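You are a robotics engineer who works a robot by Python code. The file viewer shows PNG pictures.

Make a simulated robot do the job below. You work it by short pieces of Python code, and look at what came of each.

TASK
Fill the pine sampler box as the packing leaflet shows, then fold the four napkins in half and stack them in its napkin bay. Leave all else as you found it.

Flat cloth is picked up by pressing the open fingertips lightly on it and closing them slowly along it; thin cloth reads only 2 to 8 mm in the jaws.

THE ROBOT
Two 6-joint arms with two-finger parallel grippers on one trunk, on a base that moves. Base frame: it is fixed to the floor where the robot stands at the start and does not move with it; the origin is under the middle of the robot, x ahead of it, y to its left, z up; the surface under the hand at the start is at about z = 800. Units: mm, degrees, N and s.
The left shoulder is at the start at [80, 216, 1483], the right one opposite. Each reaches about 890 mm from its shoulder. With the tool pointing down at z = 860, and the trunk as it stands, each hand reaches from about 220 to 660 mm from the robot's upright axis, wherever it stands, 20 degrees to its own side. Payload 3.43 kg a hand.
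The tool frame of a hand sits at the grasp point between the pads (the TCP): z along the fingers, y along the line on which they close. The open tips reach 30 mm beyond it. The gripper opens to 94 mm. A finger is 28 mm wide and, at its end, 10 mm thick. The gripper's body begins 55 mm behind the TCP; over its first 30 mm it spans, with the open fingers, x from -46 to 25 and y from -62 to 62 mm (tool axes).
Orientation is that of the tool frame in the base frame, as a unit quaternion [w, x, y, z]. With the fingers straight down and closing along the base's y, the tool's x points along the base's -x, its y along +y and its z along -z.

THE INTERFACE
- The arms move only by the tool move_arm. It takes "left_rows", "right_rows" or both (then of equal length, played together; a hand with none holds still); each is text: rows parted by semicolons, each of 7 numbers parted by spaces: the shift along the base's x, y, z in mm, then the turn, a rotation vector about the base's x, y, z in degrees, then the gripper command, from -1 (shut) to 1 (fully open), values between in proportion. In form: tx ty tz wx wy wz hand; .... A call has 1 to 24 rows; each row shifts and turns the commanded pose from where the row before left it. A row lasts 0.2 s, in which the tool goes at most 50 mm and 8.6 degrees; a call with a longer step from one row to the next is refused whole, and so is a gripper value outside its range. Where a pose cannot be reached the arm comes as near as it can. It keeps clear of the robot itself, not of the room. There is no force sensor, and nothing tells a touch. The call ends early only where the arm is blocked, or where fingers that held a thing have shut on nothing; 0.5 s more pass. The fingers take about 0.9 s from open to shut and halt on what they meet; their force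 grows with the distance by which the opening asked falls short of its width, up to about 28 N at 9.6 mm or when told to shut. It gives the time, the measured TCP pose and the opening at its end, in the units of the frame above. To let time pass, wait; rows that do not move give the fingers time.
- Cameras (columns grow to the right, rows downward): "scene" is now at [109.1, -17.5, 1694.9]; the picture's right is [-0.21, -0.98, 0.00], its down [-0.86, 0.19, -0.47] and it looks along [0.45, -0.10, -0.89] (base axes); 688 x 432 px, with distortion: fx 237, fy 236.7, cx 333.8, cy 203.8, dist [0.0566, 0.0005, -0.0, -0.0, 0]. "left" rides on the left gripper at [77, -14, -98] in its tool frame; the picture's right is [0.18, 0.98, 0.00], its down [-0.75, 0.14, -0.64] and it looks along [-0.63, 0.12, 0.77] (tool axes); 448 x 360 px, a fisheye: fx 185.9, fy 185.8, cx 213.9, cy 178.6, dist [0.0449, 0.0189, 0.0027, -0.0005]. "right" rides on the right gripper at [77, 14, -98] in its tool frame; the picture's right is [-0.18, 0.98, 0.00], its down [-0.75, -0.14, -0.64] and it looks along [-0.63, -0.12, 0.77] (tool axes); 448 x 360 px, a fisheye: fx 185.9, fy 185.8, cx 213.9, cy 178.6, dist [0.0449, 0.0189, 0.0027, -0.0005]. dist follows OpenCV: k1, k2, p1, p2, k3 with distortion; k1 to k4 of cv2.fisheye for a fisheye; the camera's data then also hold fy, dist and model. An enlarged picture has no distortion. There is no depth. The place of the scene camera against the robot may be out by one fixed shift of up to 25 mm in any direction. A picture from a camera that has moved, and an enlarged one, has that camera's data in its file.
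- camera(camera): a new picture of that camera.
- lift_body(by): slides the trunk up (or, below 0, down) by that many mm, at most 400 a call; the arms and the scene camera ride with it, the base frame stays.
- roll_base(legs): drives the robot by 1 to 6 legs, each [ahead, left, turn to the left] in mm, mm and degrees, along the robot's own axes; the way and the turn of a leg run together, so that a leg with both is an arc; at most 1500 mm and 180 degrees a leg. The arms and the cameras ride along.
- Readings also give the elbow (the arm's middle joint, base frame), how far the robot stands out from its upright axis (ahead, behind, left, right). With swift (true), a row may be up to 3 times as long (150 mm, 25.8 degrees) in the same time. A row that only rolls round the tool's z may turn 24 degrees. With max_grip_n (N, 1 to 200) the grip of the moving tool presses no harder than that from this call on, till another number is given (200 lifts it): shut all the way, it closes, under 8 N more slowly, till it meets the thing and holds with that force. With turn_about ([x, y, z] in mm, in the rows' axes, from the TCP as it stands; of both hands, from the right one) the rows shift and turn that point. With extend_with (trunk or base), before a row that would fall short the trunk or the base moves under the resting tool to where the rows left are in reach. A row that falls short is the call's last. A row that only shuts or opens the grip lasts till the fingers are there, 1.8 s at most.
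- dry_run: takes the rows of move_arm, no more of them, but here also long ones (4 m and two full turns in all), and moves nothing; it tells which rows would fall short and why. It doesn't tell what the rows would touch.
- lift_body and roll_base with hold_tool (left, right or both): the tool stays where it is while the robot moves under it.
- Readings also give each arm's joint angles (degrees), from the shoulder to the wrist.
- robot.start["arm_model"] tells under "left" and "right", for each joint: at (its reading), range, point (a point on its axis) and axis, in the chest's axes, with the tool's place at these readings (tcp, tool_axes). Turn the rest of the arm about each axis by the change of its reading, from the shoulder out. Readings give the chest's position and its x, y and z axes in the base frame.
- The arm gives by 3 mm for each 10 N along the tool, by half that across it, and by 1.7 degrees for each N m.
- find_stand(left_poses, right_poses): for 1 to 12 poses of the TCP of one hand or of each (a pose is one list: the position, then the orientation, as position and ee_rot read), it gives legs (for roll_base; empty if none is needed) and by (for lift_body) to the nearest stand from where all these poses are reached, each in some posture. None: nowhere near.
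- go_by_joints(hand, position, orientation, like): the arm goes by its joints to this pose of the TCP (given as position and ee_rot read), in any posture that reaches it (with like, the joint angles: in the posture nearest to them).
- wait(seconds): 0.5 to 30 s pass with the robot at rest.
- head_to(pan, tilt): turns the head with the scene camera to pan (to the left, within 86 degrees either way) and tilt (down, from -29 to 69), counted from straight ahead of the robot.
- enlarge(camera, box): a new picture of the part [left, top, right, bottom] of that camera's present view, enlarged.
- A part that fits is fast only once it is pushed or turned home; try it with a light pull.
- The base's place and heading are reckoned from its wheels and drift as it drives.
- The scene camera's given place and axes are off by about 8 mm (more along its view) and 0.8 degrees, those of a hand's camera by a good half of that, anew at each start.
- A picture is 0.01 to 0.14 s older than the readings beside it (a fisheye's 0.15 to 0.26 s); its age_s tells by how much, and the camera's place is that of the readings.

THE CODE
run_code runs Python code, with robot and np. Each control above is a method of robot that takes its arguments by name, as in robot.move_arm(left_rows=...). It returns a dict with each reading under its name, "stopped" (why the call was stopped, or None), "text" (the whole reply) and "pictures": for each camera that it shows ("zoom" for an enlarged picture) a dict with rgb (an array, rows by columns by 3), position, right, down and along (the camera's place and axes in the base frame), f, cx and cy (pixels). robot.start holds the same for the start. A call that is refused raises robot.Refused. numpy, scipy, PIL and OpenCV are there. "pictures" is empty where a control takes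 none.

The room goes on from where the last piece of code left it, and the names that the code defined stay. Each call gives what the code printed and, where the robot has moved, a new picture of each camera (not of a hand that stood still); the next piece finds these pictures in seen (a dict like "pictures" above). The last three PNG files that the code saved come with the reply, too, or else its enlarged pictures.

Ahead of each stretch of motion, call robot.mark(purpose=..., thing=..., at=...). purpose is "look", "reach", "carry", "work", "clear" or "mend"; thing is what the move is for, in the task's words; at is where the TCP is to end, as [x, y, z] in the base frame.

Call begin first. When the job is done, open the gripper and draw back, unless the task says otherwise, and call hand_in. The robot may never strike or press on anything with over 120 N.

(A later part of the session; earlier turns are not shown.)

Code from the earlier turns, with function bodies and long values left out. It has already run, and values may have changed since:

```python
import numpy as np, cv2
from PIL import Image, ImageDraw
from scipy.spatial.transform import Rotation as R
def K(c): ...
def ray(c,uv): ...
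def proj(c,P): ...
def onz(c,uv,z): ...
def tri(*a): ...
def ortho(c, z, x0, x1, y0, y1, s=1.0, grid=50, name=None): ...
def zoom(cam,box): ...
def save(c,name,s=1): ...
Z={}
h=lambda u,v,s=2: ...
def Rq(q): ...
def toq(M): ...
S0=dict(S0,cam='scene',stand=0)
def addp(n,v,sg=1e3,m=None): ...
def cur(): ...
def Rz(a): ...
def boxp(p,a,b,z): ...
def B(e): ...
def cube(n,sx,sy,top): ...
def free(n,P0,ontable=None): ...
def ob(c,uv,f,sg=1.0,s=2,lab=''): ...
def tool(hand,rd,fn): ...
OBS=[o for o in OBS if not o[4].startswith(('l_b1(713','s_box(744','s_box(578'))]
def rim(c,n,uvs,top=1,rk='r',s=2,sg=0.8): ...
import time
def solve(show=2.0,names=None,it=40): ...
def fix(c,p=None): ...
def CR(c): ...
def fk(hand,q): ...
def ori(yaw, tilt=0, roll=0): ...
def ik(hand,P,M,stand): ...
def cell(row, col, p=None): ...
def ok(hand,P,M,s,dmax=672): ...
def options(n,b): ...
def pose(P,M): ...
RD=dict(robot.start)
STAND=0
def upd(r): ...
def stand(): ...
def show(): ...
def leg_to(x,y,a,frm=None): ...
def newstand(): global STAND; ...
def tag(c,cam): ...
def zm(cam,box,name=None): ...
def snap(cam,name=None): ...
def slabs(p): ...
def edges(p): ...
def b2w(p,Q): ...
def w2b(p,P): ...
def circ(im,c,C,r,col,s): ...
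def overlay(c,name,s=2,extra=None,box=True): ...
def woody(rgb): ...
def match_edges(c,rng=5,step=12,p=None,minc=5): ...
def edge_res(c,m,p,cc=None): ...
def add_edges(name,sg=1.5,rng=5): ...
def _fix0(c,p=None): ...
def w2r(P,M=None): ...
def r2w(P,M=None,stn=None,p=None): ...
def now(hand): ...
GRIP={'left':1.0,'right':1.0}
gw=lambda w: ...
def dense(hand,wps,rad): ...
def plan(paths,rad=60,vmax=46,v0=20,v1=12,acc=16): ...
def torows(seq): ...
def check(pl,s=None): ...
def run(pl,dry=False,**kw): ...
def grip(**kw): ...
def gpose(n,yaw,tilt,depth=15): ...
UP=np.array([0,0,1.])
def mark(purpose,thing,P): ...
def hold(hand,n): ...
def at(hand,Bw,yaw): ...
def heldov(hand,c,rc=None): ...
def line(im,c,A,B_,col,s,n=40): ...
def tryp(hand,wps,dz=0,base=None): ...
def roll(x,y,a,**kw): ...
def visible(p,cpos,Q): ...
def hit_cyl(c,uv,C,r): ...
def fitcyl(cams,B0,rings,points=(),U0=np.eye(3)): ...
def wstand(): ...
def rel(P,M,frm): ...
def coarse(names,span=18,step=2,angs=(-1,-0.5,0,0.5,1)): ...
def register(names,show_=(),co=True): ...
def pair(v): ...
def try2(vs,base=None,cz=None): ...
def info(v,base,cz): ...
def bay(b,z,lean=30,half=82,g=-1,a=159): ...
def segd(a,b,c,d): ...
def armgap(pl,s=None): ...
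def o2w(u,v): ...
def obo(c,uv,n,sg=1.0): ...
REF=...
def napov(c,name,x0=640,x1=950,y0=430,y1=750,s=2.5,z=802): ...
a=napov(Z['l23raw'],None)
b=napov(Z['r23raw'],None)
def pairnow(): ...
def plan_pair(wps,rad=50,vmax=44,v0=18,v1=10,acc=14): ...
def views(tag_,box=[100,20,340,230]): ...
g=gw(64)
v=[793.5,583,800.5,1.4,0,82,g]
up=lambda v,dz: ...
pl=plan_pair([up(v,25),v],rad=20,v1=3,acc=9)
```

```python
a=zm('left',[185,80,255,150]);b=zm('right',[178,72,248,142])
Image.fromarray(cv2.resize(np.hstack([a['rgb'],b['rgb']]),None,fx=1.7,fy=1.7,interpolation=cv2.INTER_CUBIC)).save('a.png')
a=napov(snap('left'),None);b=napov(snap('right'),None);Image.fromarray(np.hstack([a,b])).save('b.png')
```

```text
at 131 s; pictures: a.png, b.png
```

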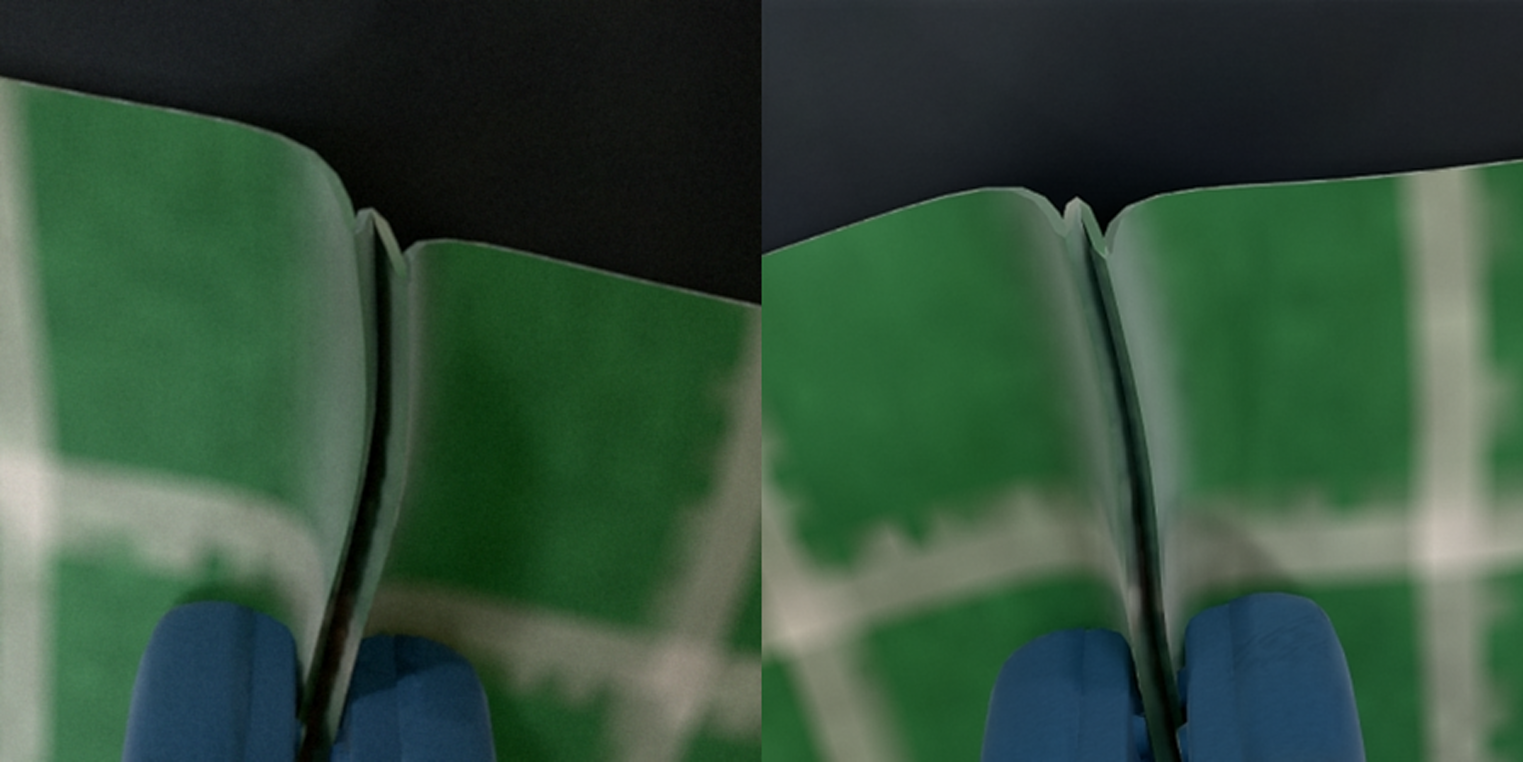

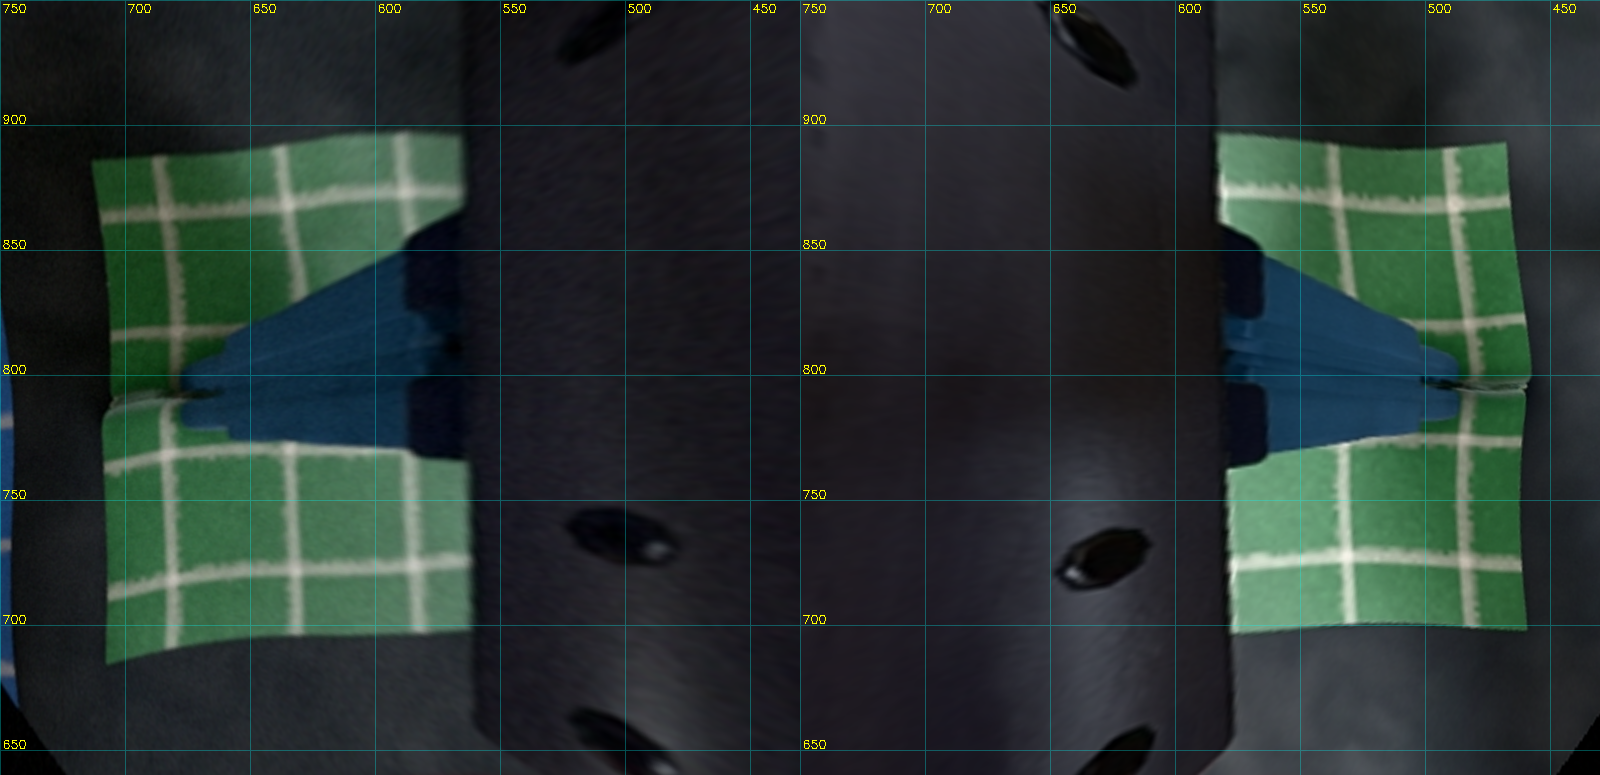

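```python
def relv(v,frm):
    P,M=rel(v[:3],Rz(v[3]),frm);return [*P,np.degrees(np.arctan2(M[1,0],M[0,0])),*v[4:]]
SP=(180,420,-50)
v=pairnow();v[2]=801;v[4]=0;v[5]=82
vh=relv(bay(255,985,25),SP);print(vh)
pl=plan_pair([up(v,120),vh],rad=25,vmax=32,v0=10,v1=14,acc=9);check(pl);print(armgap(pl))
t=robot.dry_run(**{hd+'_rows':';'.join(torows(pl[hd])[:24]) for hd in pl})['text'];print(t)
if 'short' not in t:
    mark('work','green napkin',np.array(vh[:3])+27*UP);run(pl);time.sleep(1);views('26')
    save(zm('scene',[320,110,490,250]),'a.png',2)
```

```text
[np.float64(794.6464552330276), np.float64(686.4213091471843), np.float64(985.0), np.float64(-28.91837286871836), 25, 82, -1]
left 14 rows dmax 659 elbow low [ 456.9  757.6 1078.7] qmin [ -15.5   33.     0.    43.9   -0.2 -105.1 -120.4] qmax [ -0.8  39.8   0.   85.4  14.1 -83.5 -79.9]
right 14 rows dmax 638 elbow low [ 457.5  419.7 1066.4] qmin [ -34.    29.8    0.    54.7  -24.7 -109.2  -72.7] qmax [-12.   34.    0.   89.4   0.1 -88.4 -30.5]
139
every row is in reach
left at [ 823.3  765.  1009.1] err [ 0.1  0.7 -3.1] rot [ 0.3 -0.1  0.4] w 2.4
right at [ 744.8  621.1 1008.9] err [ 0.9  0.4 -3.3] rot [ 0.   0.3 -0. ] w 2.4
at 135 s; pictures: scene, right, left, h.png, a.png
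```

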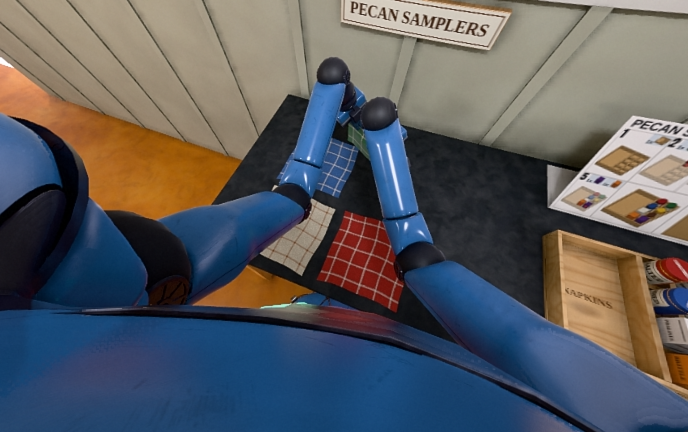

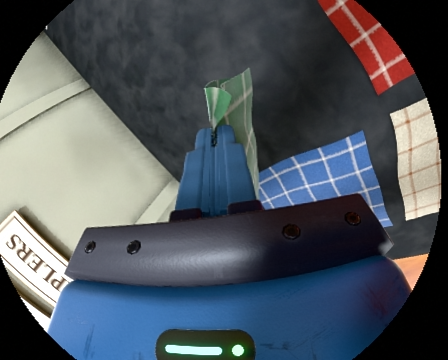

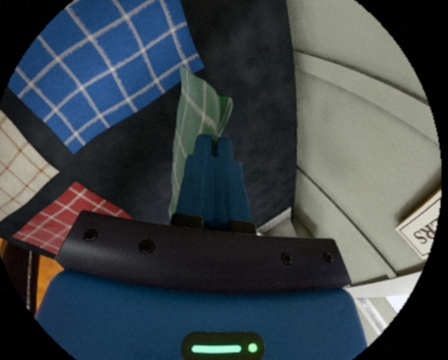

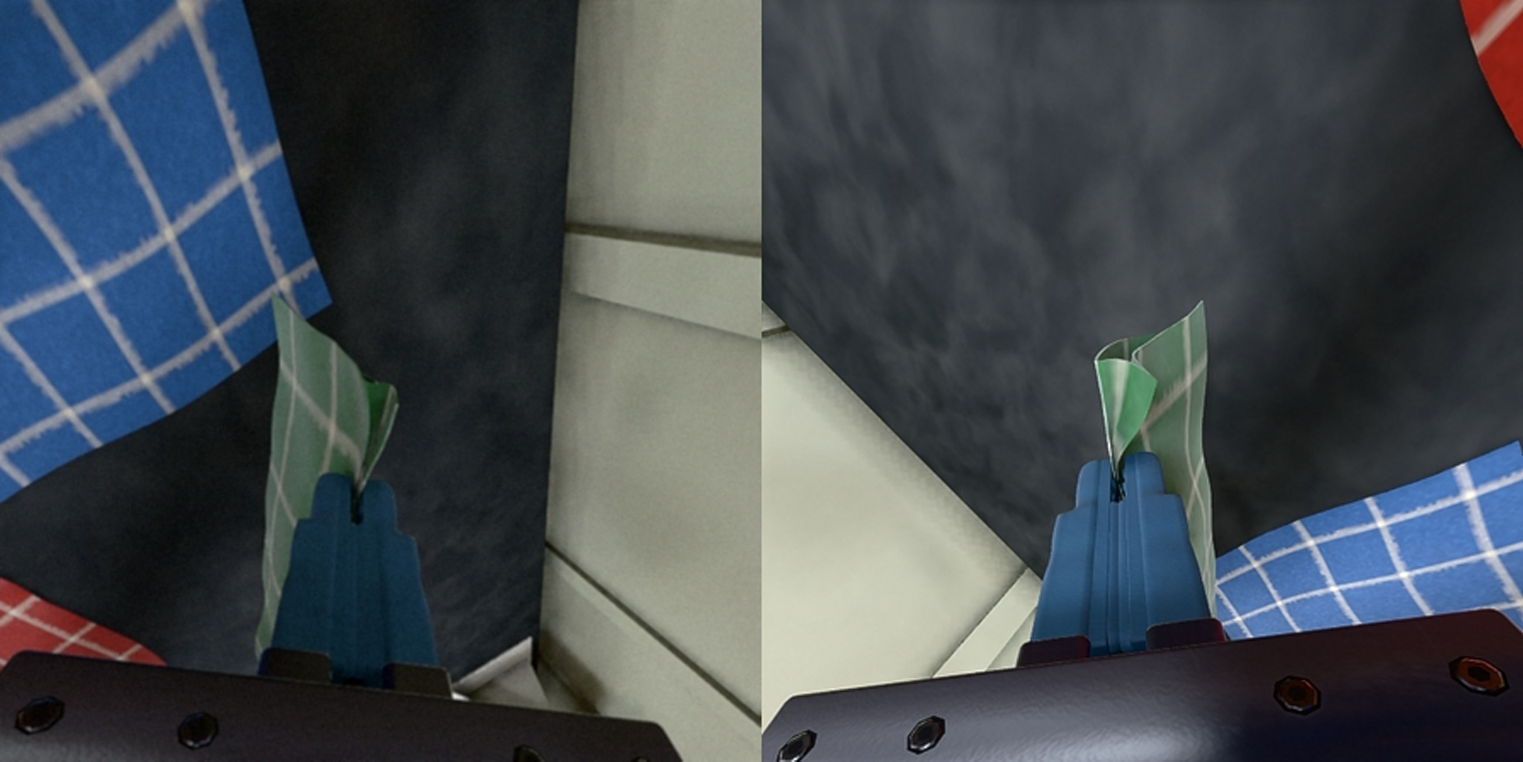

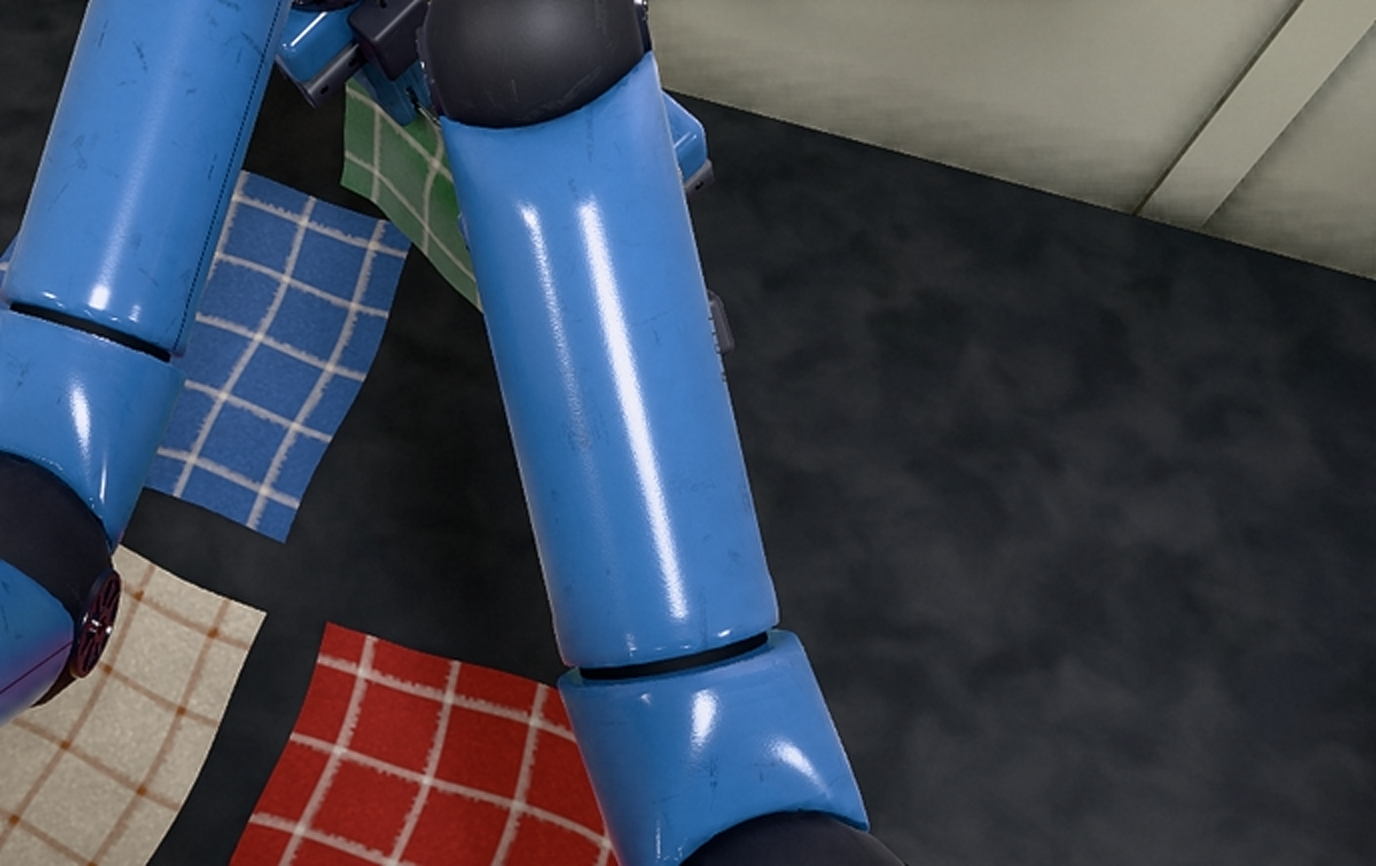

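```python
mark('carry','green napkin',np.array(bay(280,846)[:3]));roll(*SP);time.sleep(1.0)
snap('left','l27raw');snap('right','r27raw');zm('scene',[250,100,480,290],'s27a')
register(['l27raw','r27raw','s27a'])
overlay(Z['s27a'],'a.png');overlay(zm('left',[140,20,300,180],'l27z'),'b.png');overlay(zm('right',[140,20,300,180],'r27z'),'c.png');print(pairnow(),w2b(cur(),pairnow()[:3]))
```

```text
[183.6, 421.5, -49.7]
coarse 9686 2.0 0.0 -0.5
l27raw 119 rms 0.6
r27raw 89 rms 0.74
s27a 94 rms 0.77
it 1 rms 0.7036944149185049 extra 0.4054883190088776 t 2.5368802547454834
ox=514.85±0.17, oy=-281.62±0.18, yaw=4.31±0.03, zt=800.81±0.44, st7_x=3.05±0.80, st7_y=2.75±0.73, st7_a=0.74±0.09
l27raw 119 rms 0.43
r27raw 89 rms 0.56
s27a 95 rms 0.45
it 1 rms 0.7037765818608102 extra 0.4024944254392732 t 2.703838586807251
ox=514.86±0.17, oy=-281.62±0.18, yaw=4.31±0.03, zt=800.82±0.44, st7_x=2.96±0.79, st7_y=2.58±0.72, st7_a=0.75±0.08
[661.8  -6.8 981.8 -84.7  24.8  82.   -1. ] [167.2 263.  181. ]
at 139 s; pictures: scene, right, left, a.png, b.png, c.png
```

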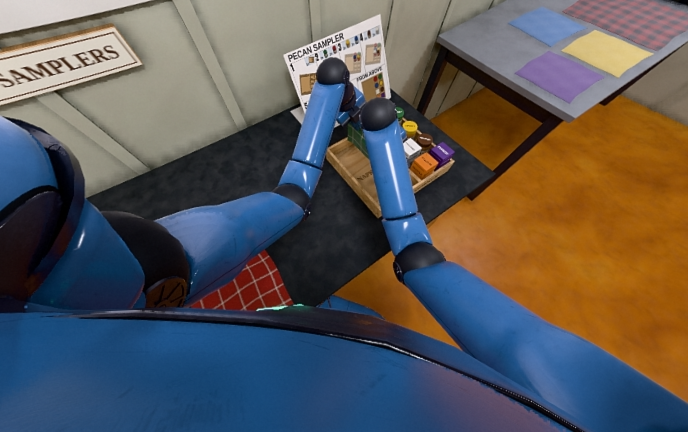

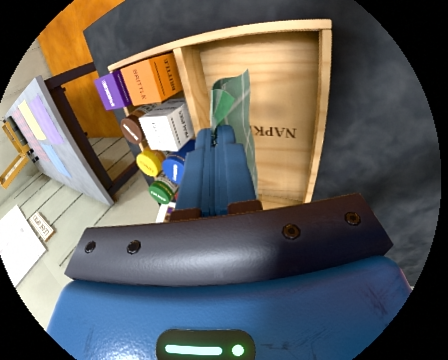

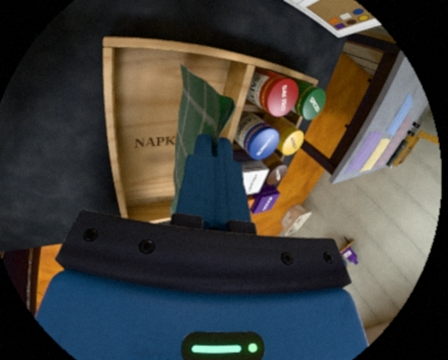

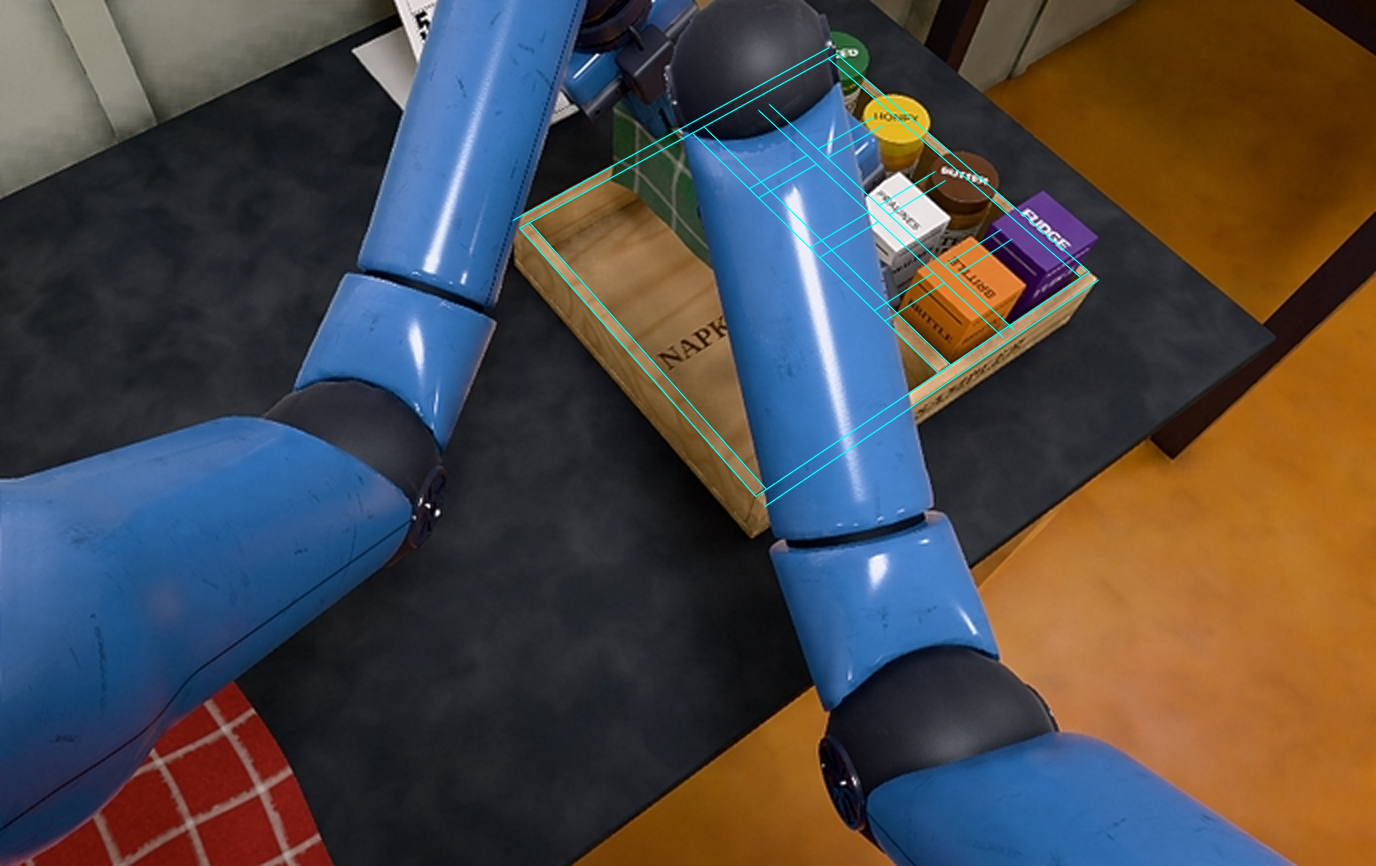

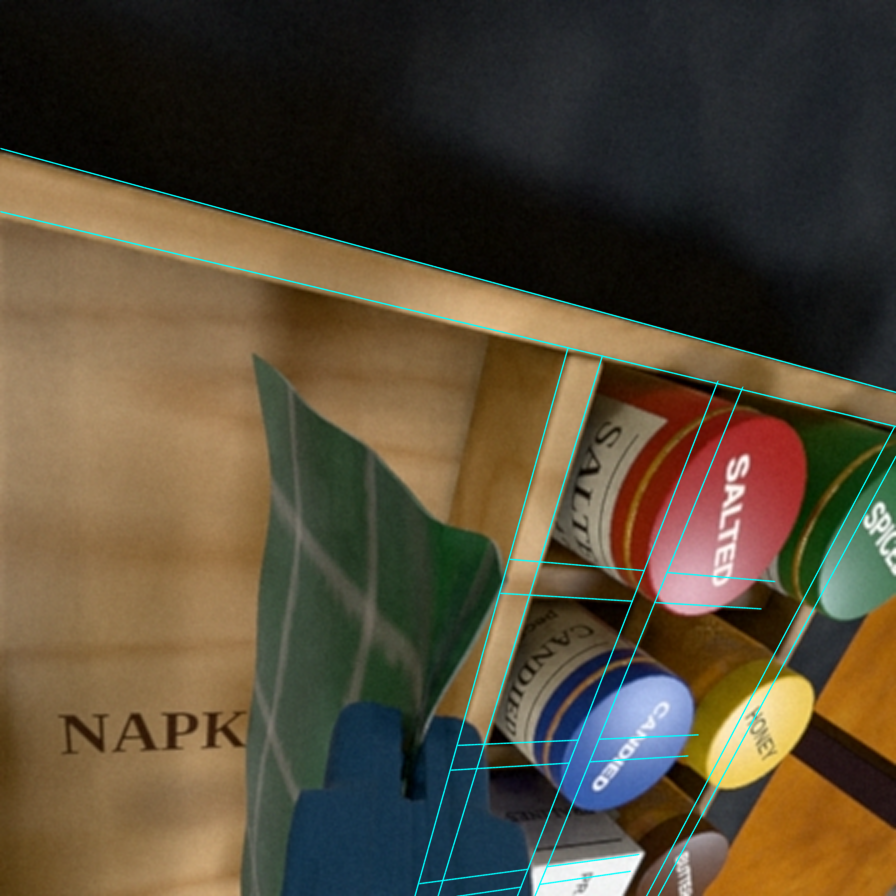

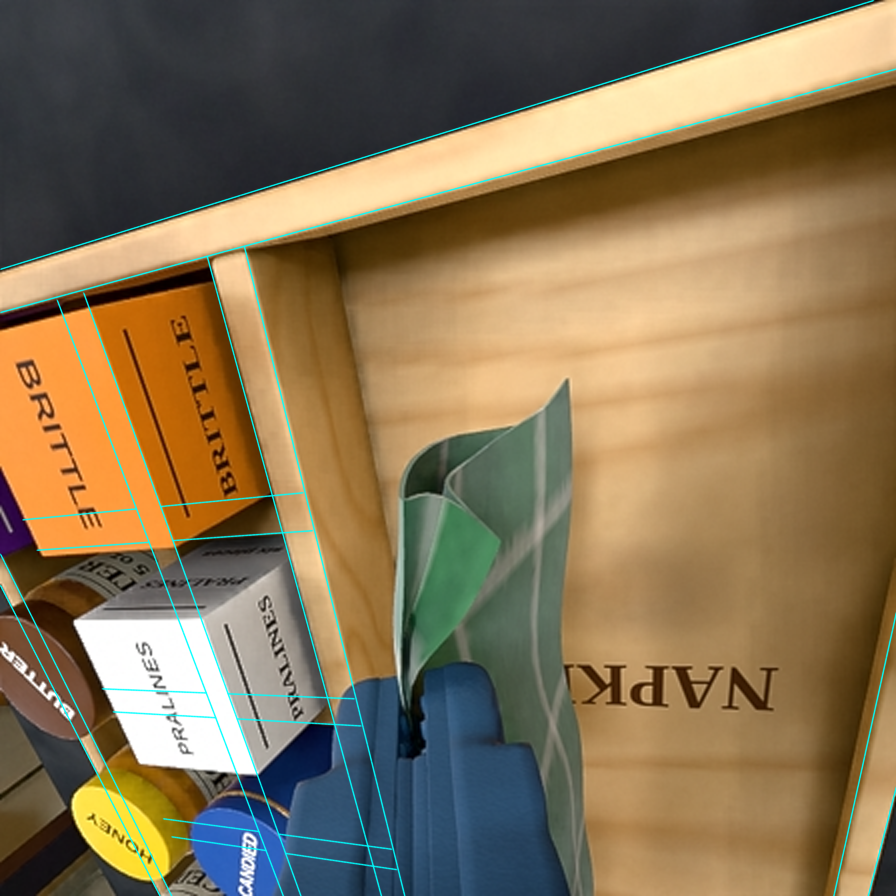

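```python
p=cur()
P,e=tri((fix(Z['l27z']),h(253,353)),(fix(Z['s27a']),h(612,180)));print(w2b(p,P),e)
for z in (875,885,895): print(z,w2b(p,onz(fix(Z['r27z']),[h(569,379),h(512,427),h(594,880)],z)),w2b(p,onz(fix(Z['l27z']),[h(253,353),h(244,880)],z)))
```

```text
[295.  262.4  73.4] [0.1, 0.1]
875 [[ 48.8 257.6  74.2]
 [ 57.2 242.5  74.2]
 [203.5 258.8  74.2]] [[295.  262.5  74.2]
 [133.5 252.9  74.2]]
885 [[ 47.4 260.5  84.2]
 [ 55.4 246.1  84.2]
 [194.7 261.6  84.2]] [[296.2 265.5  84.2]
 [142.3 256.3  84.2]]
895 [[ 46.  263.4  94.2]
 [ 53.6 249.7  94.2]
 [186.  264.5  94.2]] [[297.3 268.4  94.2]
 [151.1 259.6  94.2]]
at 139 s; pictures: none, as the robot has not moved
```

```python
def laypath(dz=0,a=155,b0=184):
    return [bay(b0+4,935+dz,25,a=a),bay(b0,920+dz,25,a=a),bay(b0+14,908+dz,25,a=a),bay(b0+42,884+dz,26,a=a),bay(b0+72,852+dz,27,a=a),bay(b0+98,824+dz,28,a=a)]
W_=laypath()
pl=plan_pair(W_,rad=12,vmax=17,v0=10,v1=6,acc=8);check(pl);print(armgap(pl))
t=robot.dry_run(**{hd+'_rows':';'.join(torows(pl[hd])[:24]) for hd in pl})['text'];print(t)
if 'short' not in t:
    run(pl);time.sleep(0.6);views('28',[90,20,350,230])
    save(zm('scene',[310,120,440,230]),'a.png',2)
```

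```text
left 16 rows dmax 628 elbow low [ 511.6  364.3 1043.3] qmin [  -6.9   23.1    0.    59.4   12.1  -96.8 -128. ] qmax [  -0.8   41.     0.    85.4   16.8  -72.  -119.3]
right 16 rows dmax 594 elbow low [ 240.3  181.2 1042.3] qmin [ -36.4   22.7    0.    72.   -26.8 -108.5  -32.7] qmax [-25.5  31.8   0.   88.1 -22.1 -86.4 -17.1]
133
every row is in reach
left at [728.3  30.5 850.6] err [-0.7 -0.9  0.1] rot [ 0.3 -0.1  0.1] w 2.4
right at [564.6  18.1 850.4] err [-0.8 -1.  -0.1] rot [0.2 0.1 0.2] w 2.4
at 143 s; pictures: scene, right, left, h.png, a.png
```

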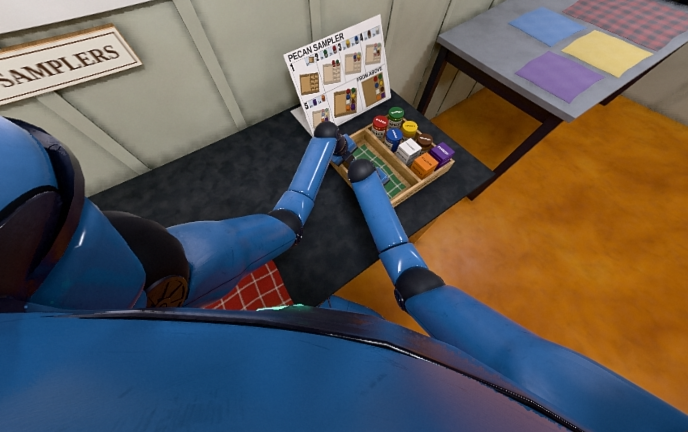

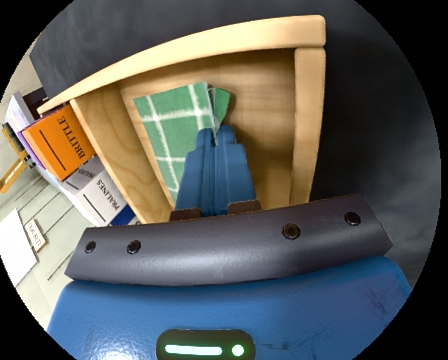

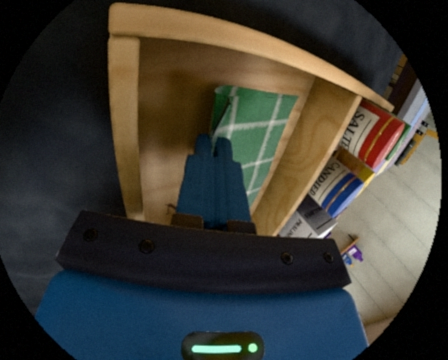

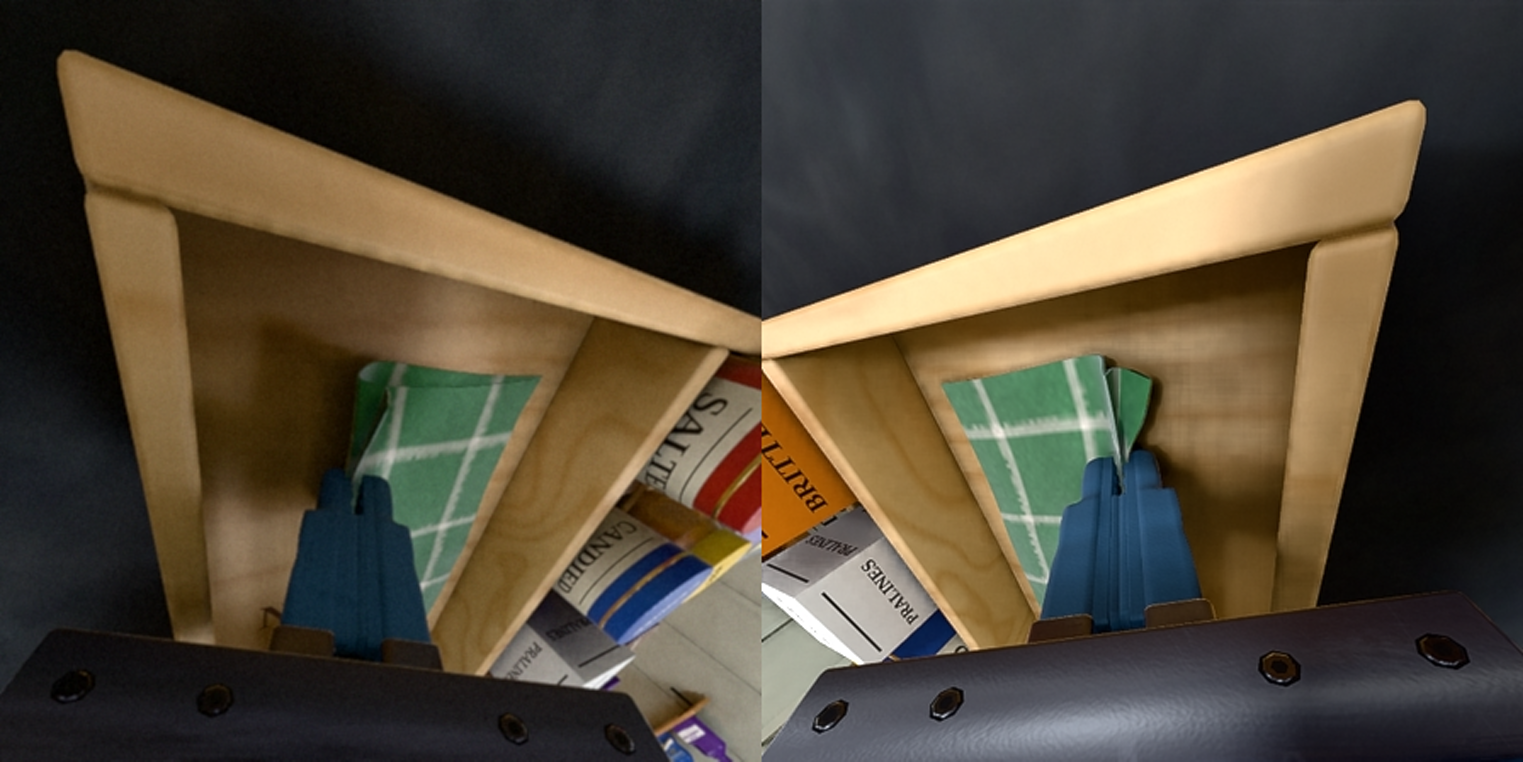

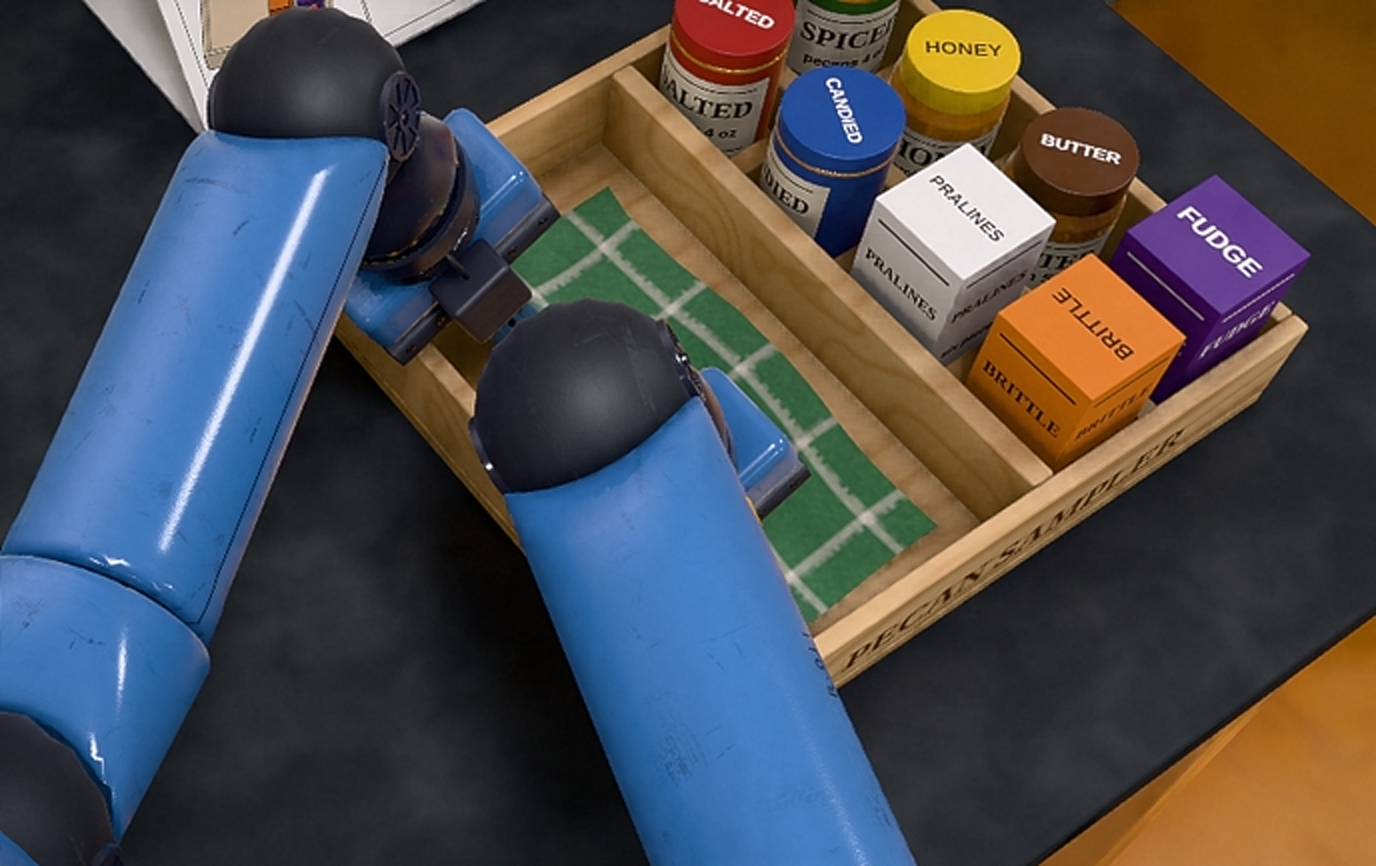

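```python
g=gw(24);vo=bay(282+34,824+70,28,g=g,a=155)
mark('clear','green napkin',np.array(vo[:3])+26*UP);grip(left=g,right=g)
pl=plan_pair([vo],vmax=25,v0=8,v1=14,acc=8);run(pl);time.sleep(1.0);views('29',[120,20,320,200])
save(zm('scene',[310,120,440,230]),'a.png',2)
def bayortho(c,z=813,s=2.6,name=None):
    p=cur();cc=fix(c);W_,H_=int(230*s),int(340*s);bb,aa=np.meshgrid(365-np.arange(W_)/s,330-np.arange(H_)/s)
    uv=proj(cc,b2w(p,np.c_[aa.ravel(),bb.ravel(),np.full(aa.size,z-p['zt'])])).astype(np.float32).reshape(H_,W_,2)
    im=cv2.remap(np.ascontiguousarray(c['rgb']),uv[...,0],uv[...,1],cv2.INTER_CUBIC)
    cv2.rectangle(im,(int(30*s),int(22*s)),(int(199.5*s),int(320*s)),(0,255,255),1)
    for b in range(150,360,25): cv2.putText(im,str(b),(int((365-b)*s)-10,12),0,0.35,(255,255,0),1);cv2.line(im,(int((365-b)*s),14),(int((365-b)*s),24),(255,255,0),1)
    for a in range(0,330,25): cv2.putText(im,str(a),(2,int((330-a)*s)+3),0,0.35,(255,255,0),1)
    return im
Image.fromarray(np.hstack([bayortho(snap('left')),bayortho(snap('right'))])).save('b.png')
```

```text
{'left': 24.5, 'right': 24.5}
left at [725.5  65.5 921.4] err [-0.9  0.1  0.9] rot [ 0.2 -0.2 -0.3] w 24.5
right at [563.1  53.3 919.7] err [ 0.3  0.3 -0.8] rot [-0.  -0.3  0.3] w 24.5
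at 145 s; pictures: scene, right, left, h.png, a.png, b.png
```

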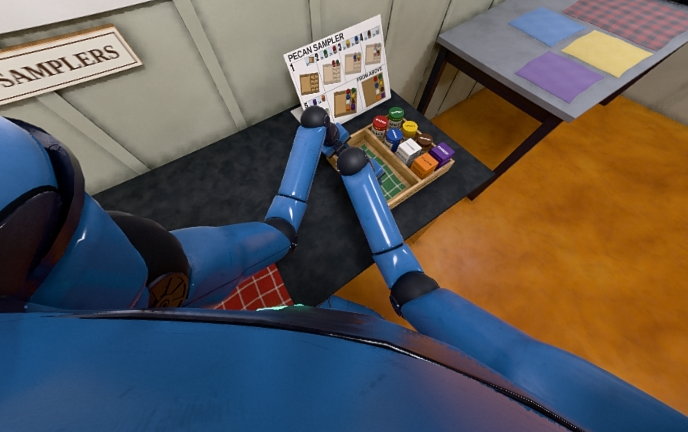

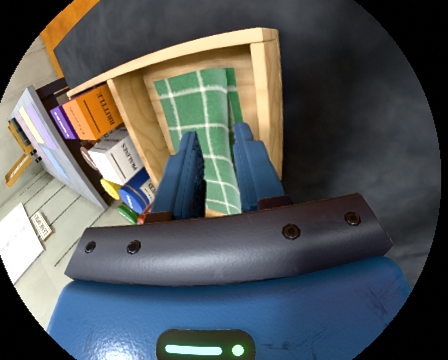

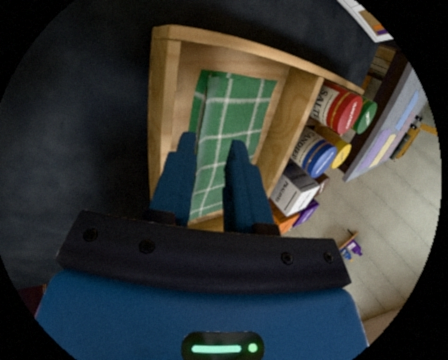

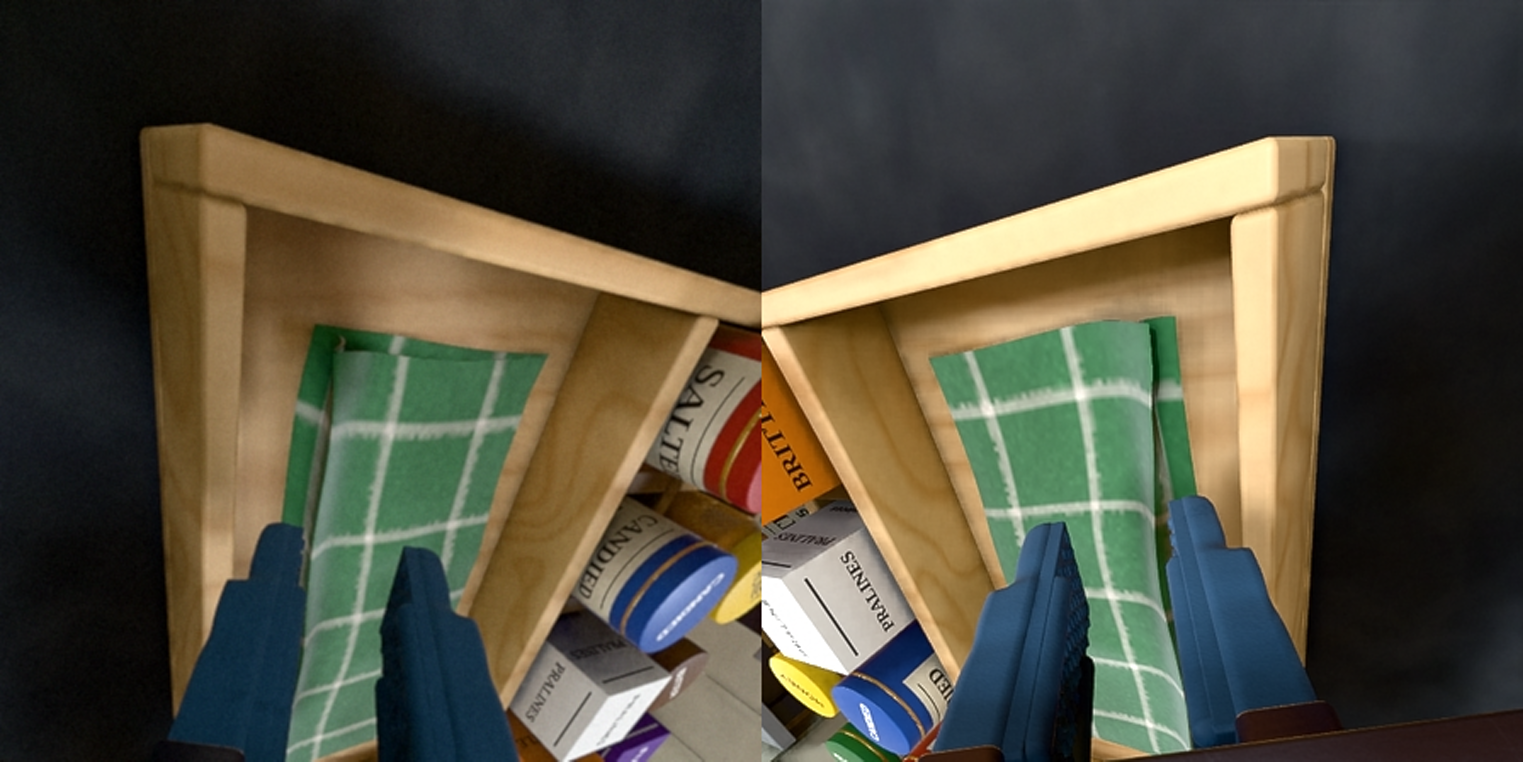

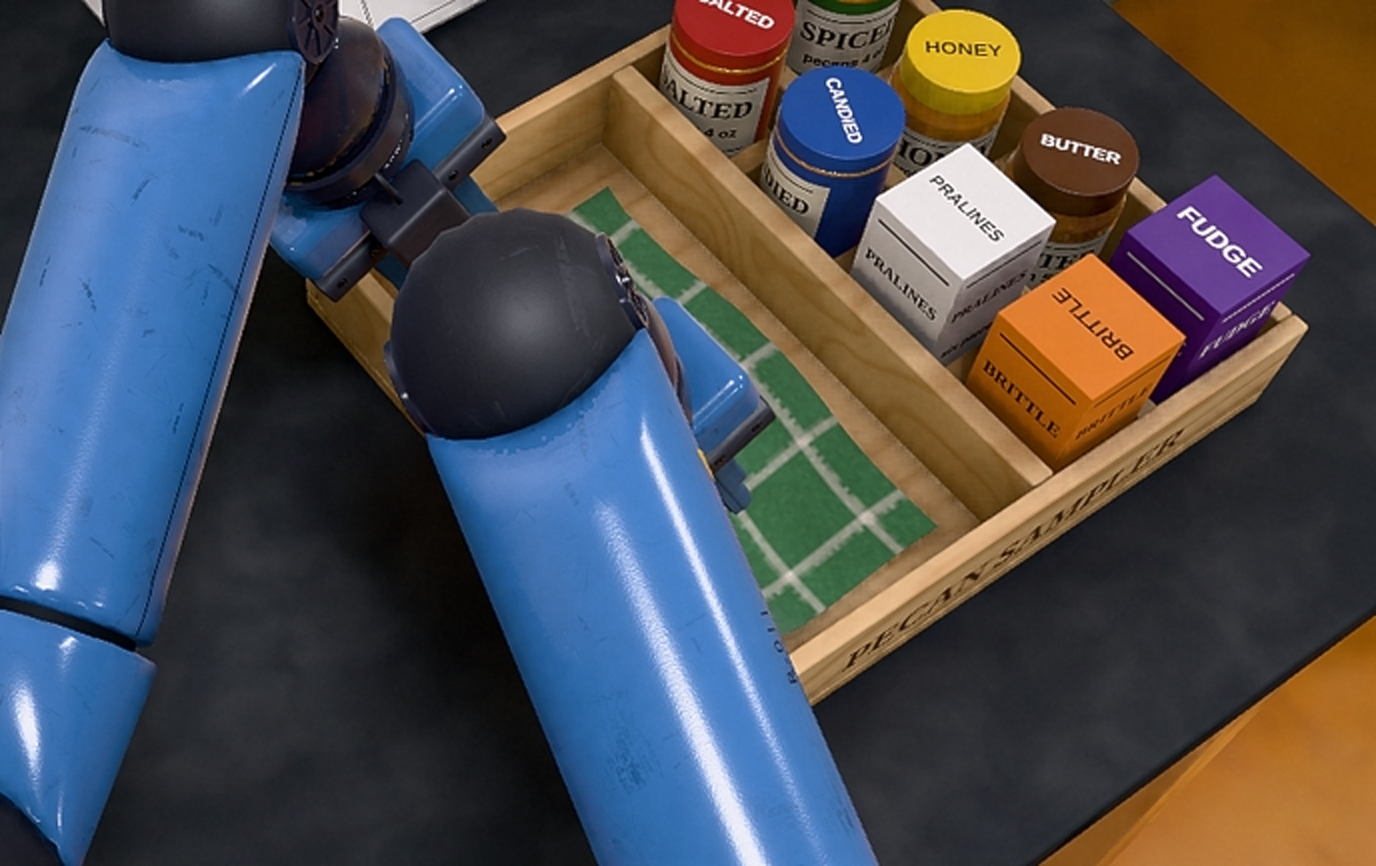

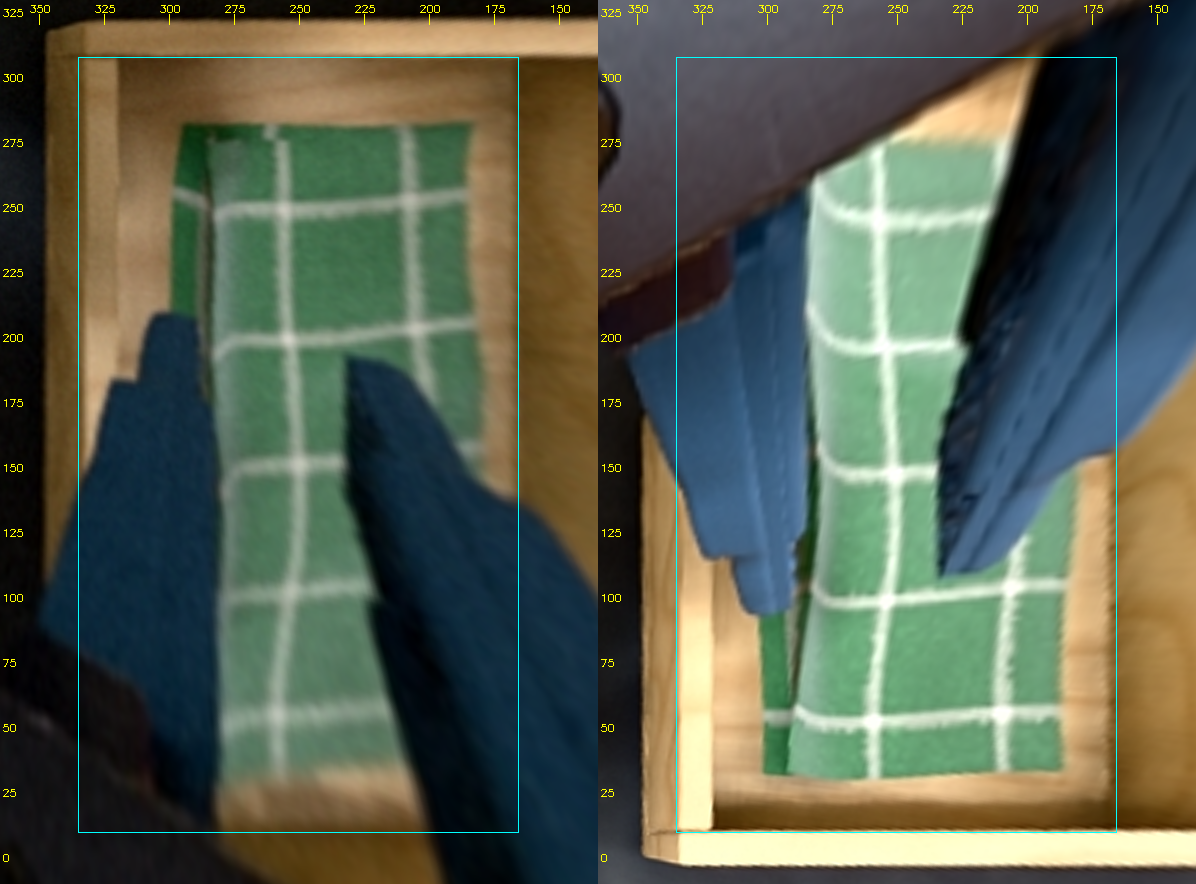

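```python
a=zm('left',[180,55,235,110],'l30');b=zm('right',[200,52,255,107],'r30')
Image.fromarray(cv2.resize(np.hstack([a['rgb'],b['rgb']]),None,fx=1.7,fy=1.7,interpolation=cv2.INTER_CUBIC)).save('a.png')
```

```text
at 145 s; pictures: a.png
```

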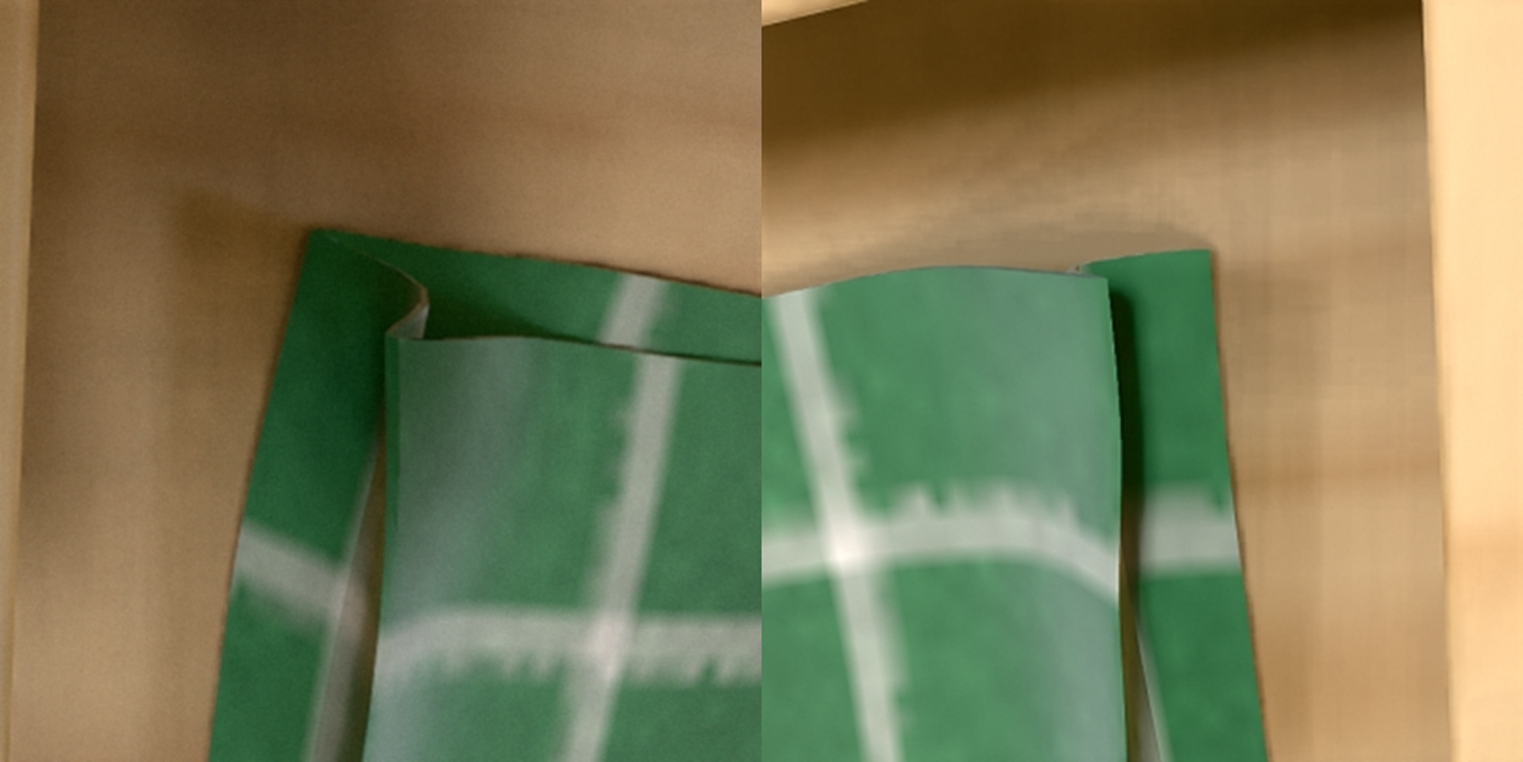

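```python
p=cur()
def corners(k): return np.array([[cur()['k'+k+n+'x'],cur()['k'+k+n+'y']] for n in ('FL','FR','NR','NL')])
NAP={'red':(504.5,563,3.6),'cream':(485,851,1),'blue':(773.5,873,4.8)}
def goto_napkin(n,S,lean,w=30,z=895):
    x,y,a=NAP[n];vh=relv([x,y,z,a,lean,82,gw(w)],S)
    pl=plan_pair([vh],v1=18);check(pl);print(armgap(pl))
    t=robot.dry_run(**{hd+'_rows':';'.join(torows(pl[hd])[:24]) for hd in pl})['text'];print(t)
    assert 'short' not in t
    mark('reach',n+' napkin',[x,y,830.5]);run(pl);roll(*S);time.sleep(0.6)
goto_napkin('red',(10,480,8),10)
snap('left','l31raw');snap('right','r31raw');zm('scene',[250,110,520,310],'s31b')
a=ortho(fix(Z['l31raw']),802,350,660,410,730,2.5,50);b=ortho(fix(Z['r31raw']),802,350,660,410,730,2.5,50);Image.fromarray(np.hstack([a,b])).save('a.png')
overlay(zm('scene',[440,130,660,290],'s31a'),'b.png')
```

```text
left 8 rows dmax 535 elbow low [ 441.4  403.2 1013.5] qmin [ -16.9   11.     0.    89.7   -2.3 -107.5 -126.2] qmax [  1.5  19.5   0.  106.3  16.7 -86.8 -78.4]
right 8 rows dmax 550 elbow low [ 163.2  172.3 1013.3] qmin [ -40.3   10.9    0.    85.6  -27.5 -108.3  -65.5] qmax [-21.9  21.9   0.  106.5  -4.6 -99.1 -19.7]
130
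every row is in reach
left at [588.9 108.5 924.3] err [ 0.5  0.6 -0.2] rot [-0.  -0.   0.1] w 30.5
right at [456.5  10.  925.4] err [-0.3 -0.   0.9] rot [-0.   0.1 -0. ] w 28.6
[8.1, 475.4, 6.2]
at 150 s; pictures: scene, right, left, a.png, b.png
```

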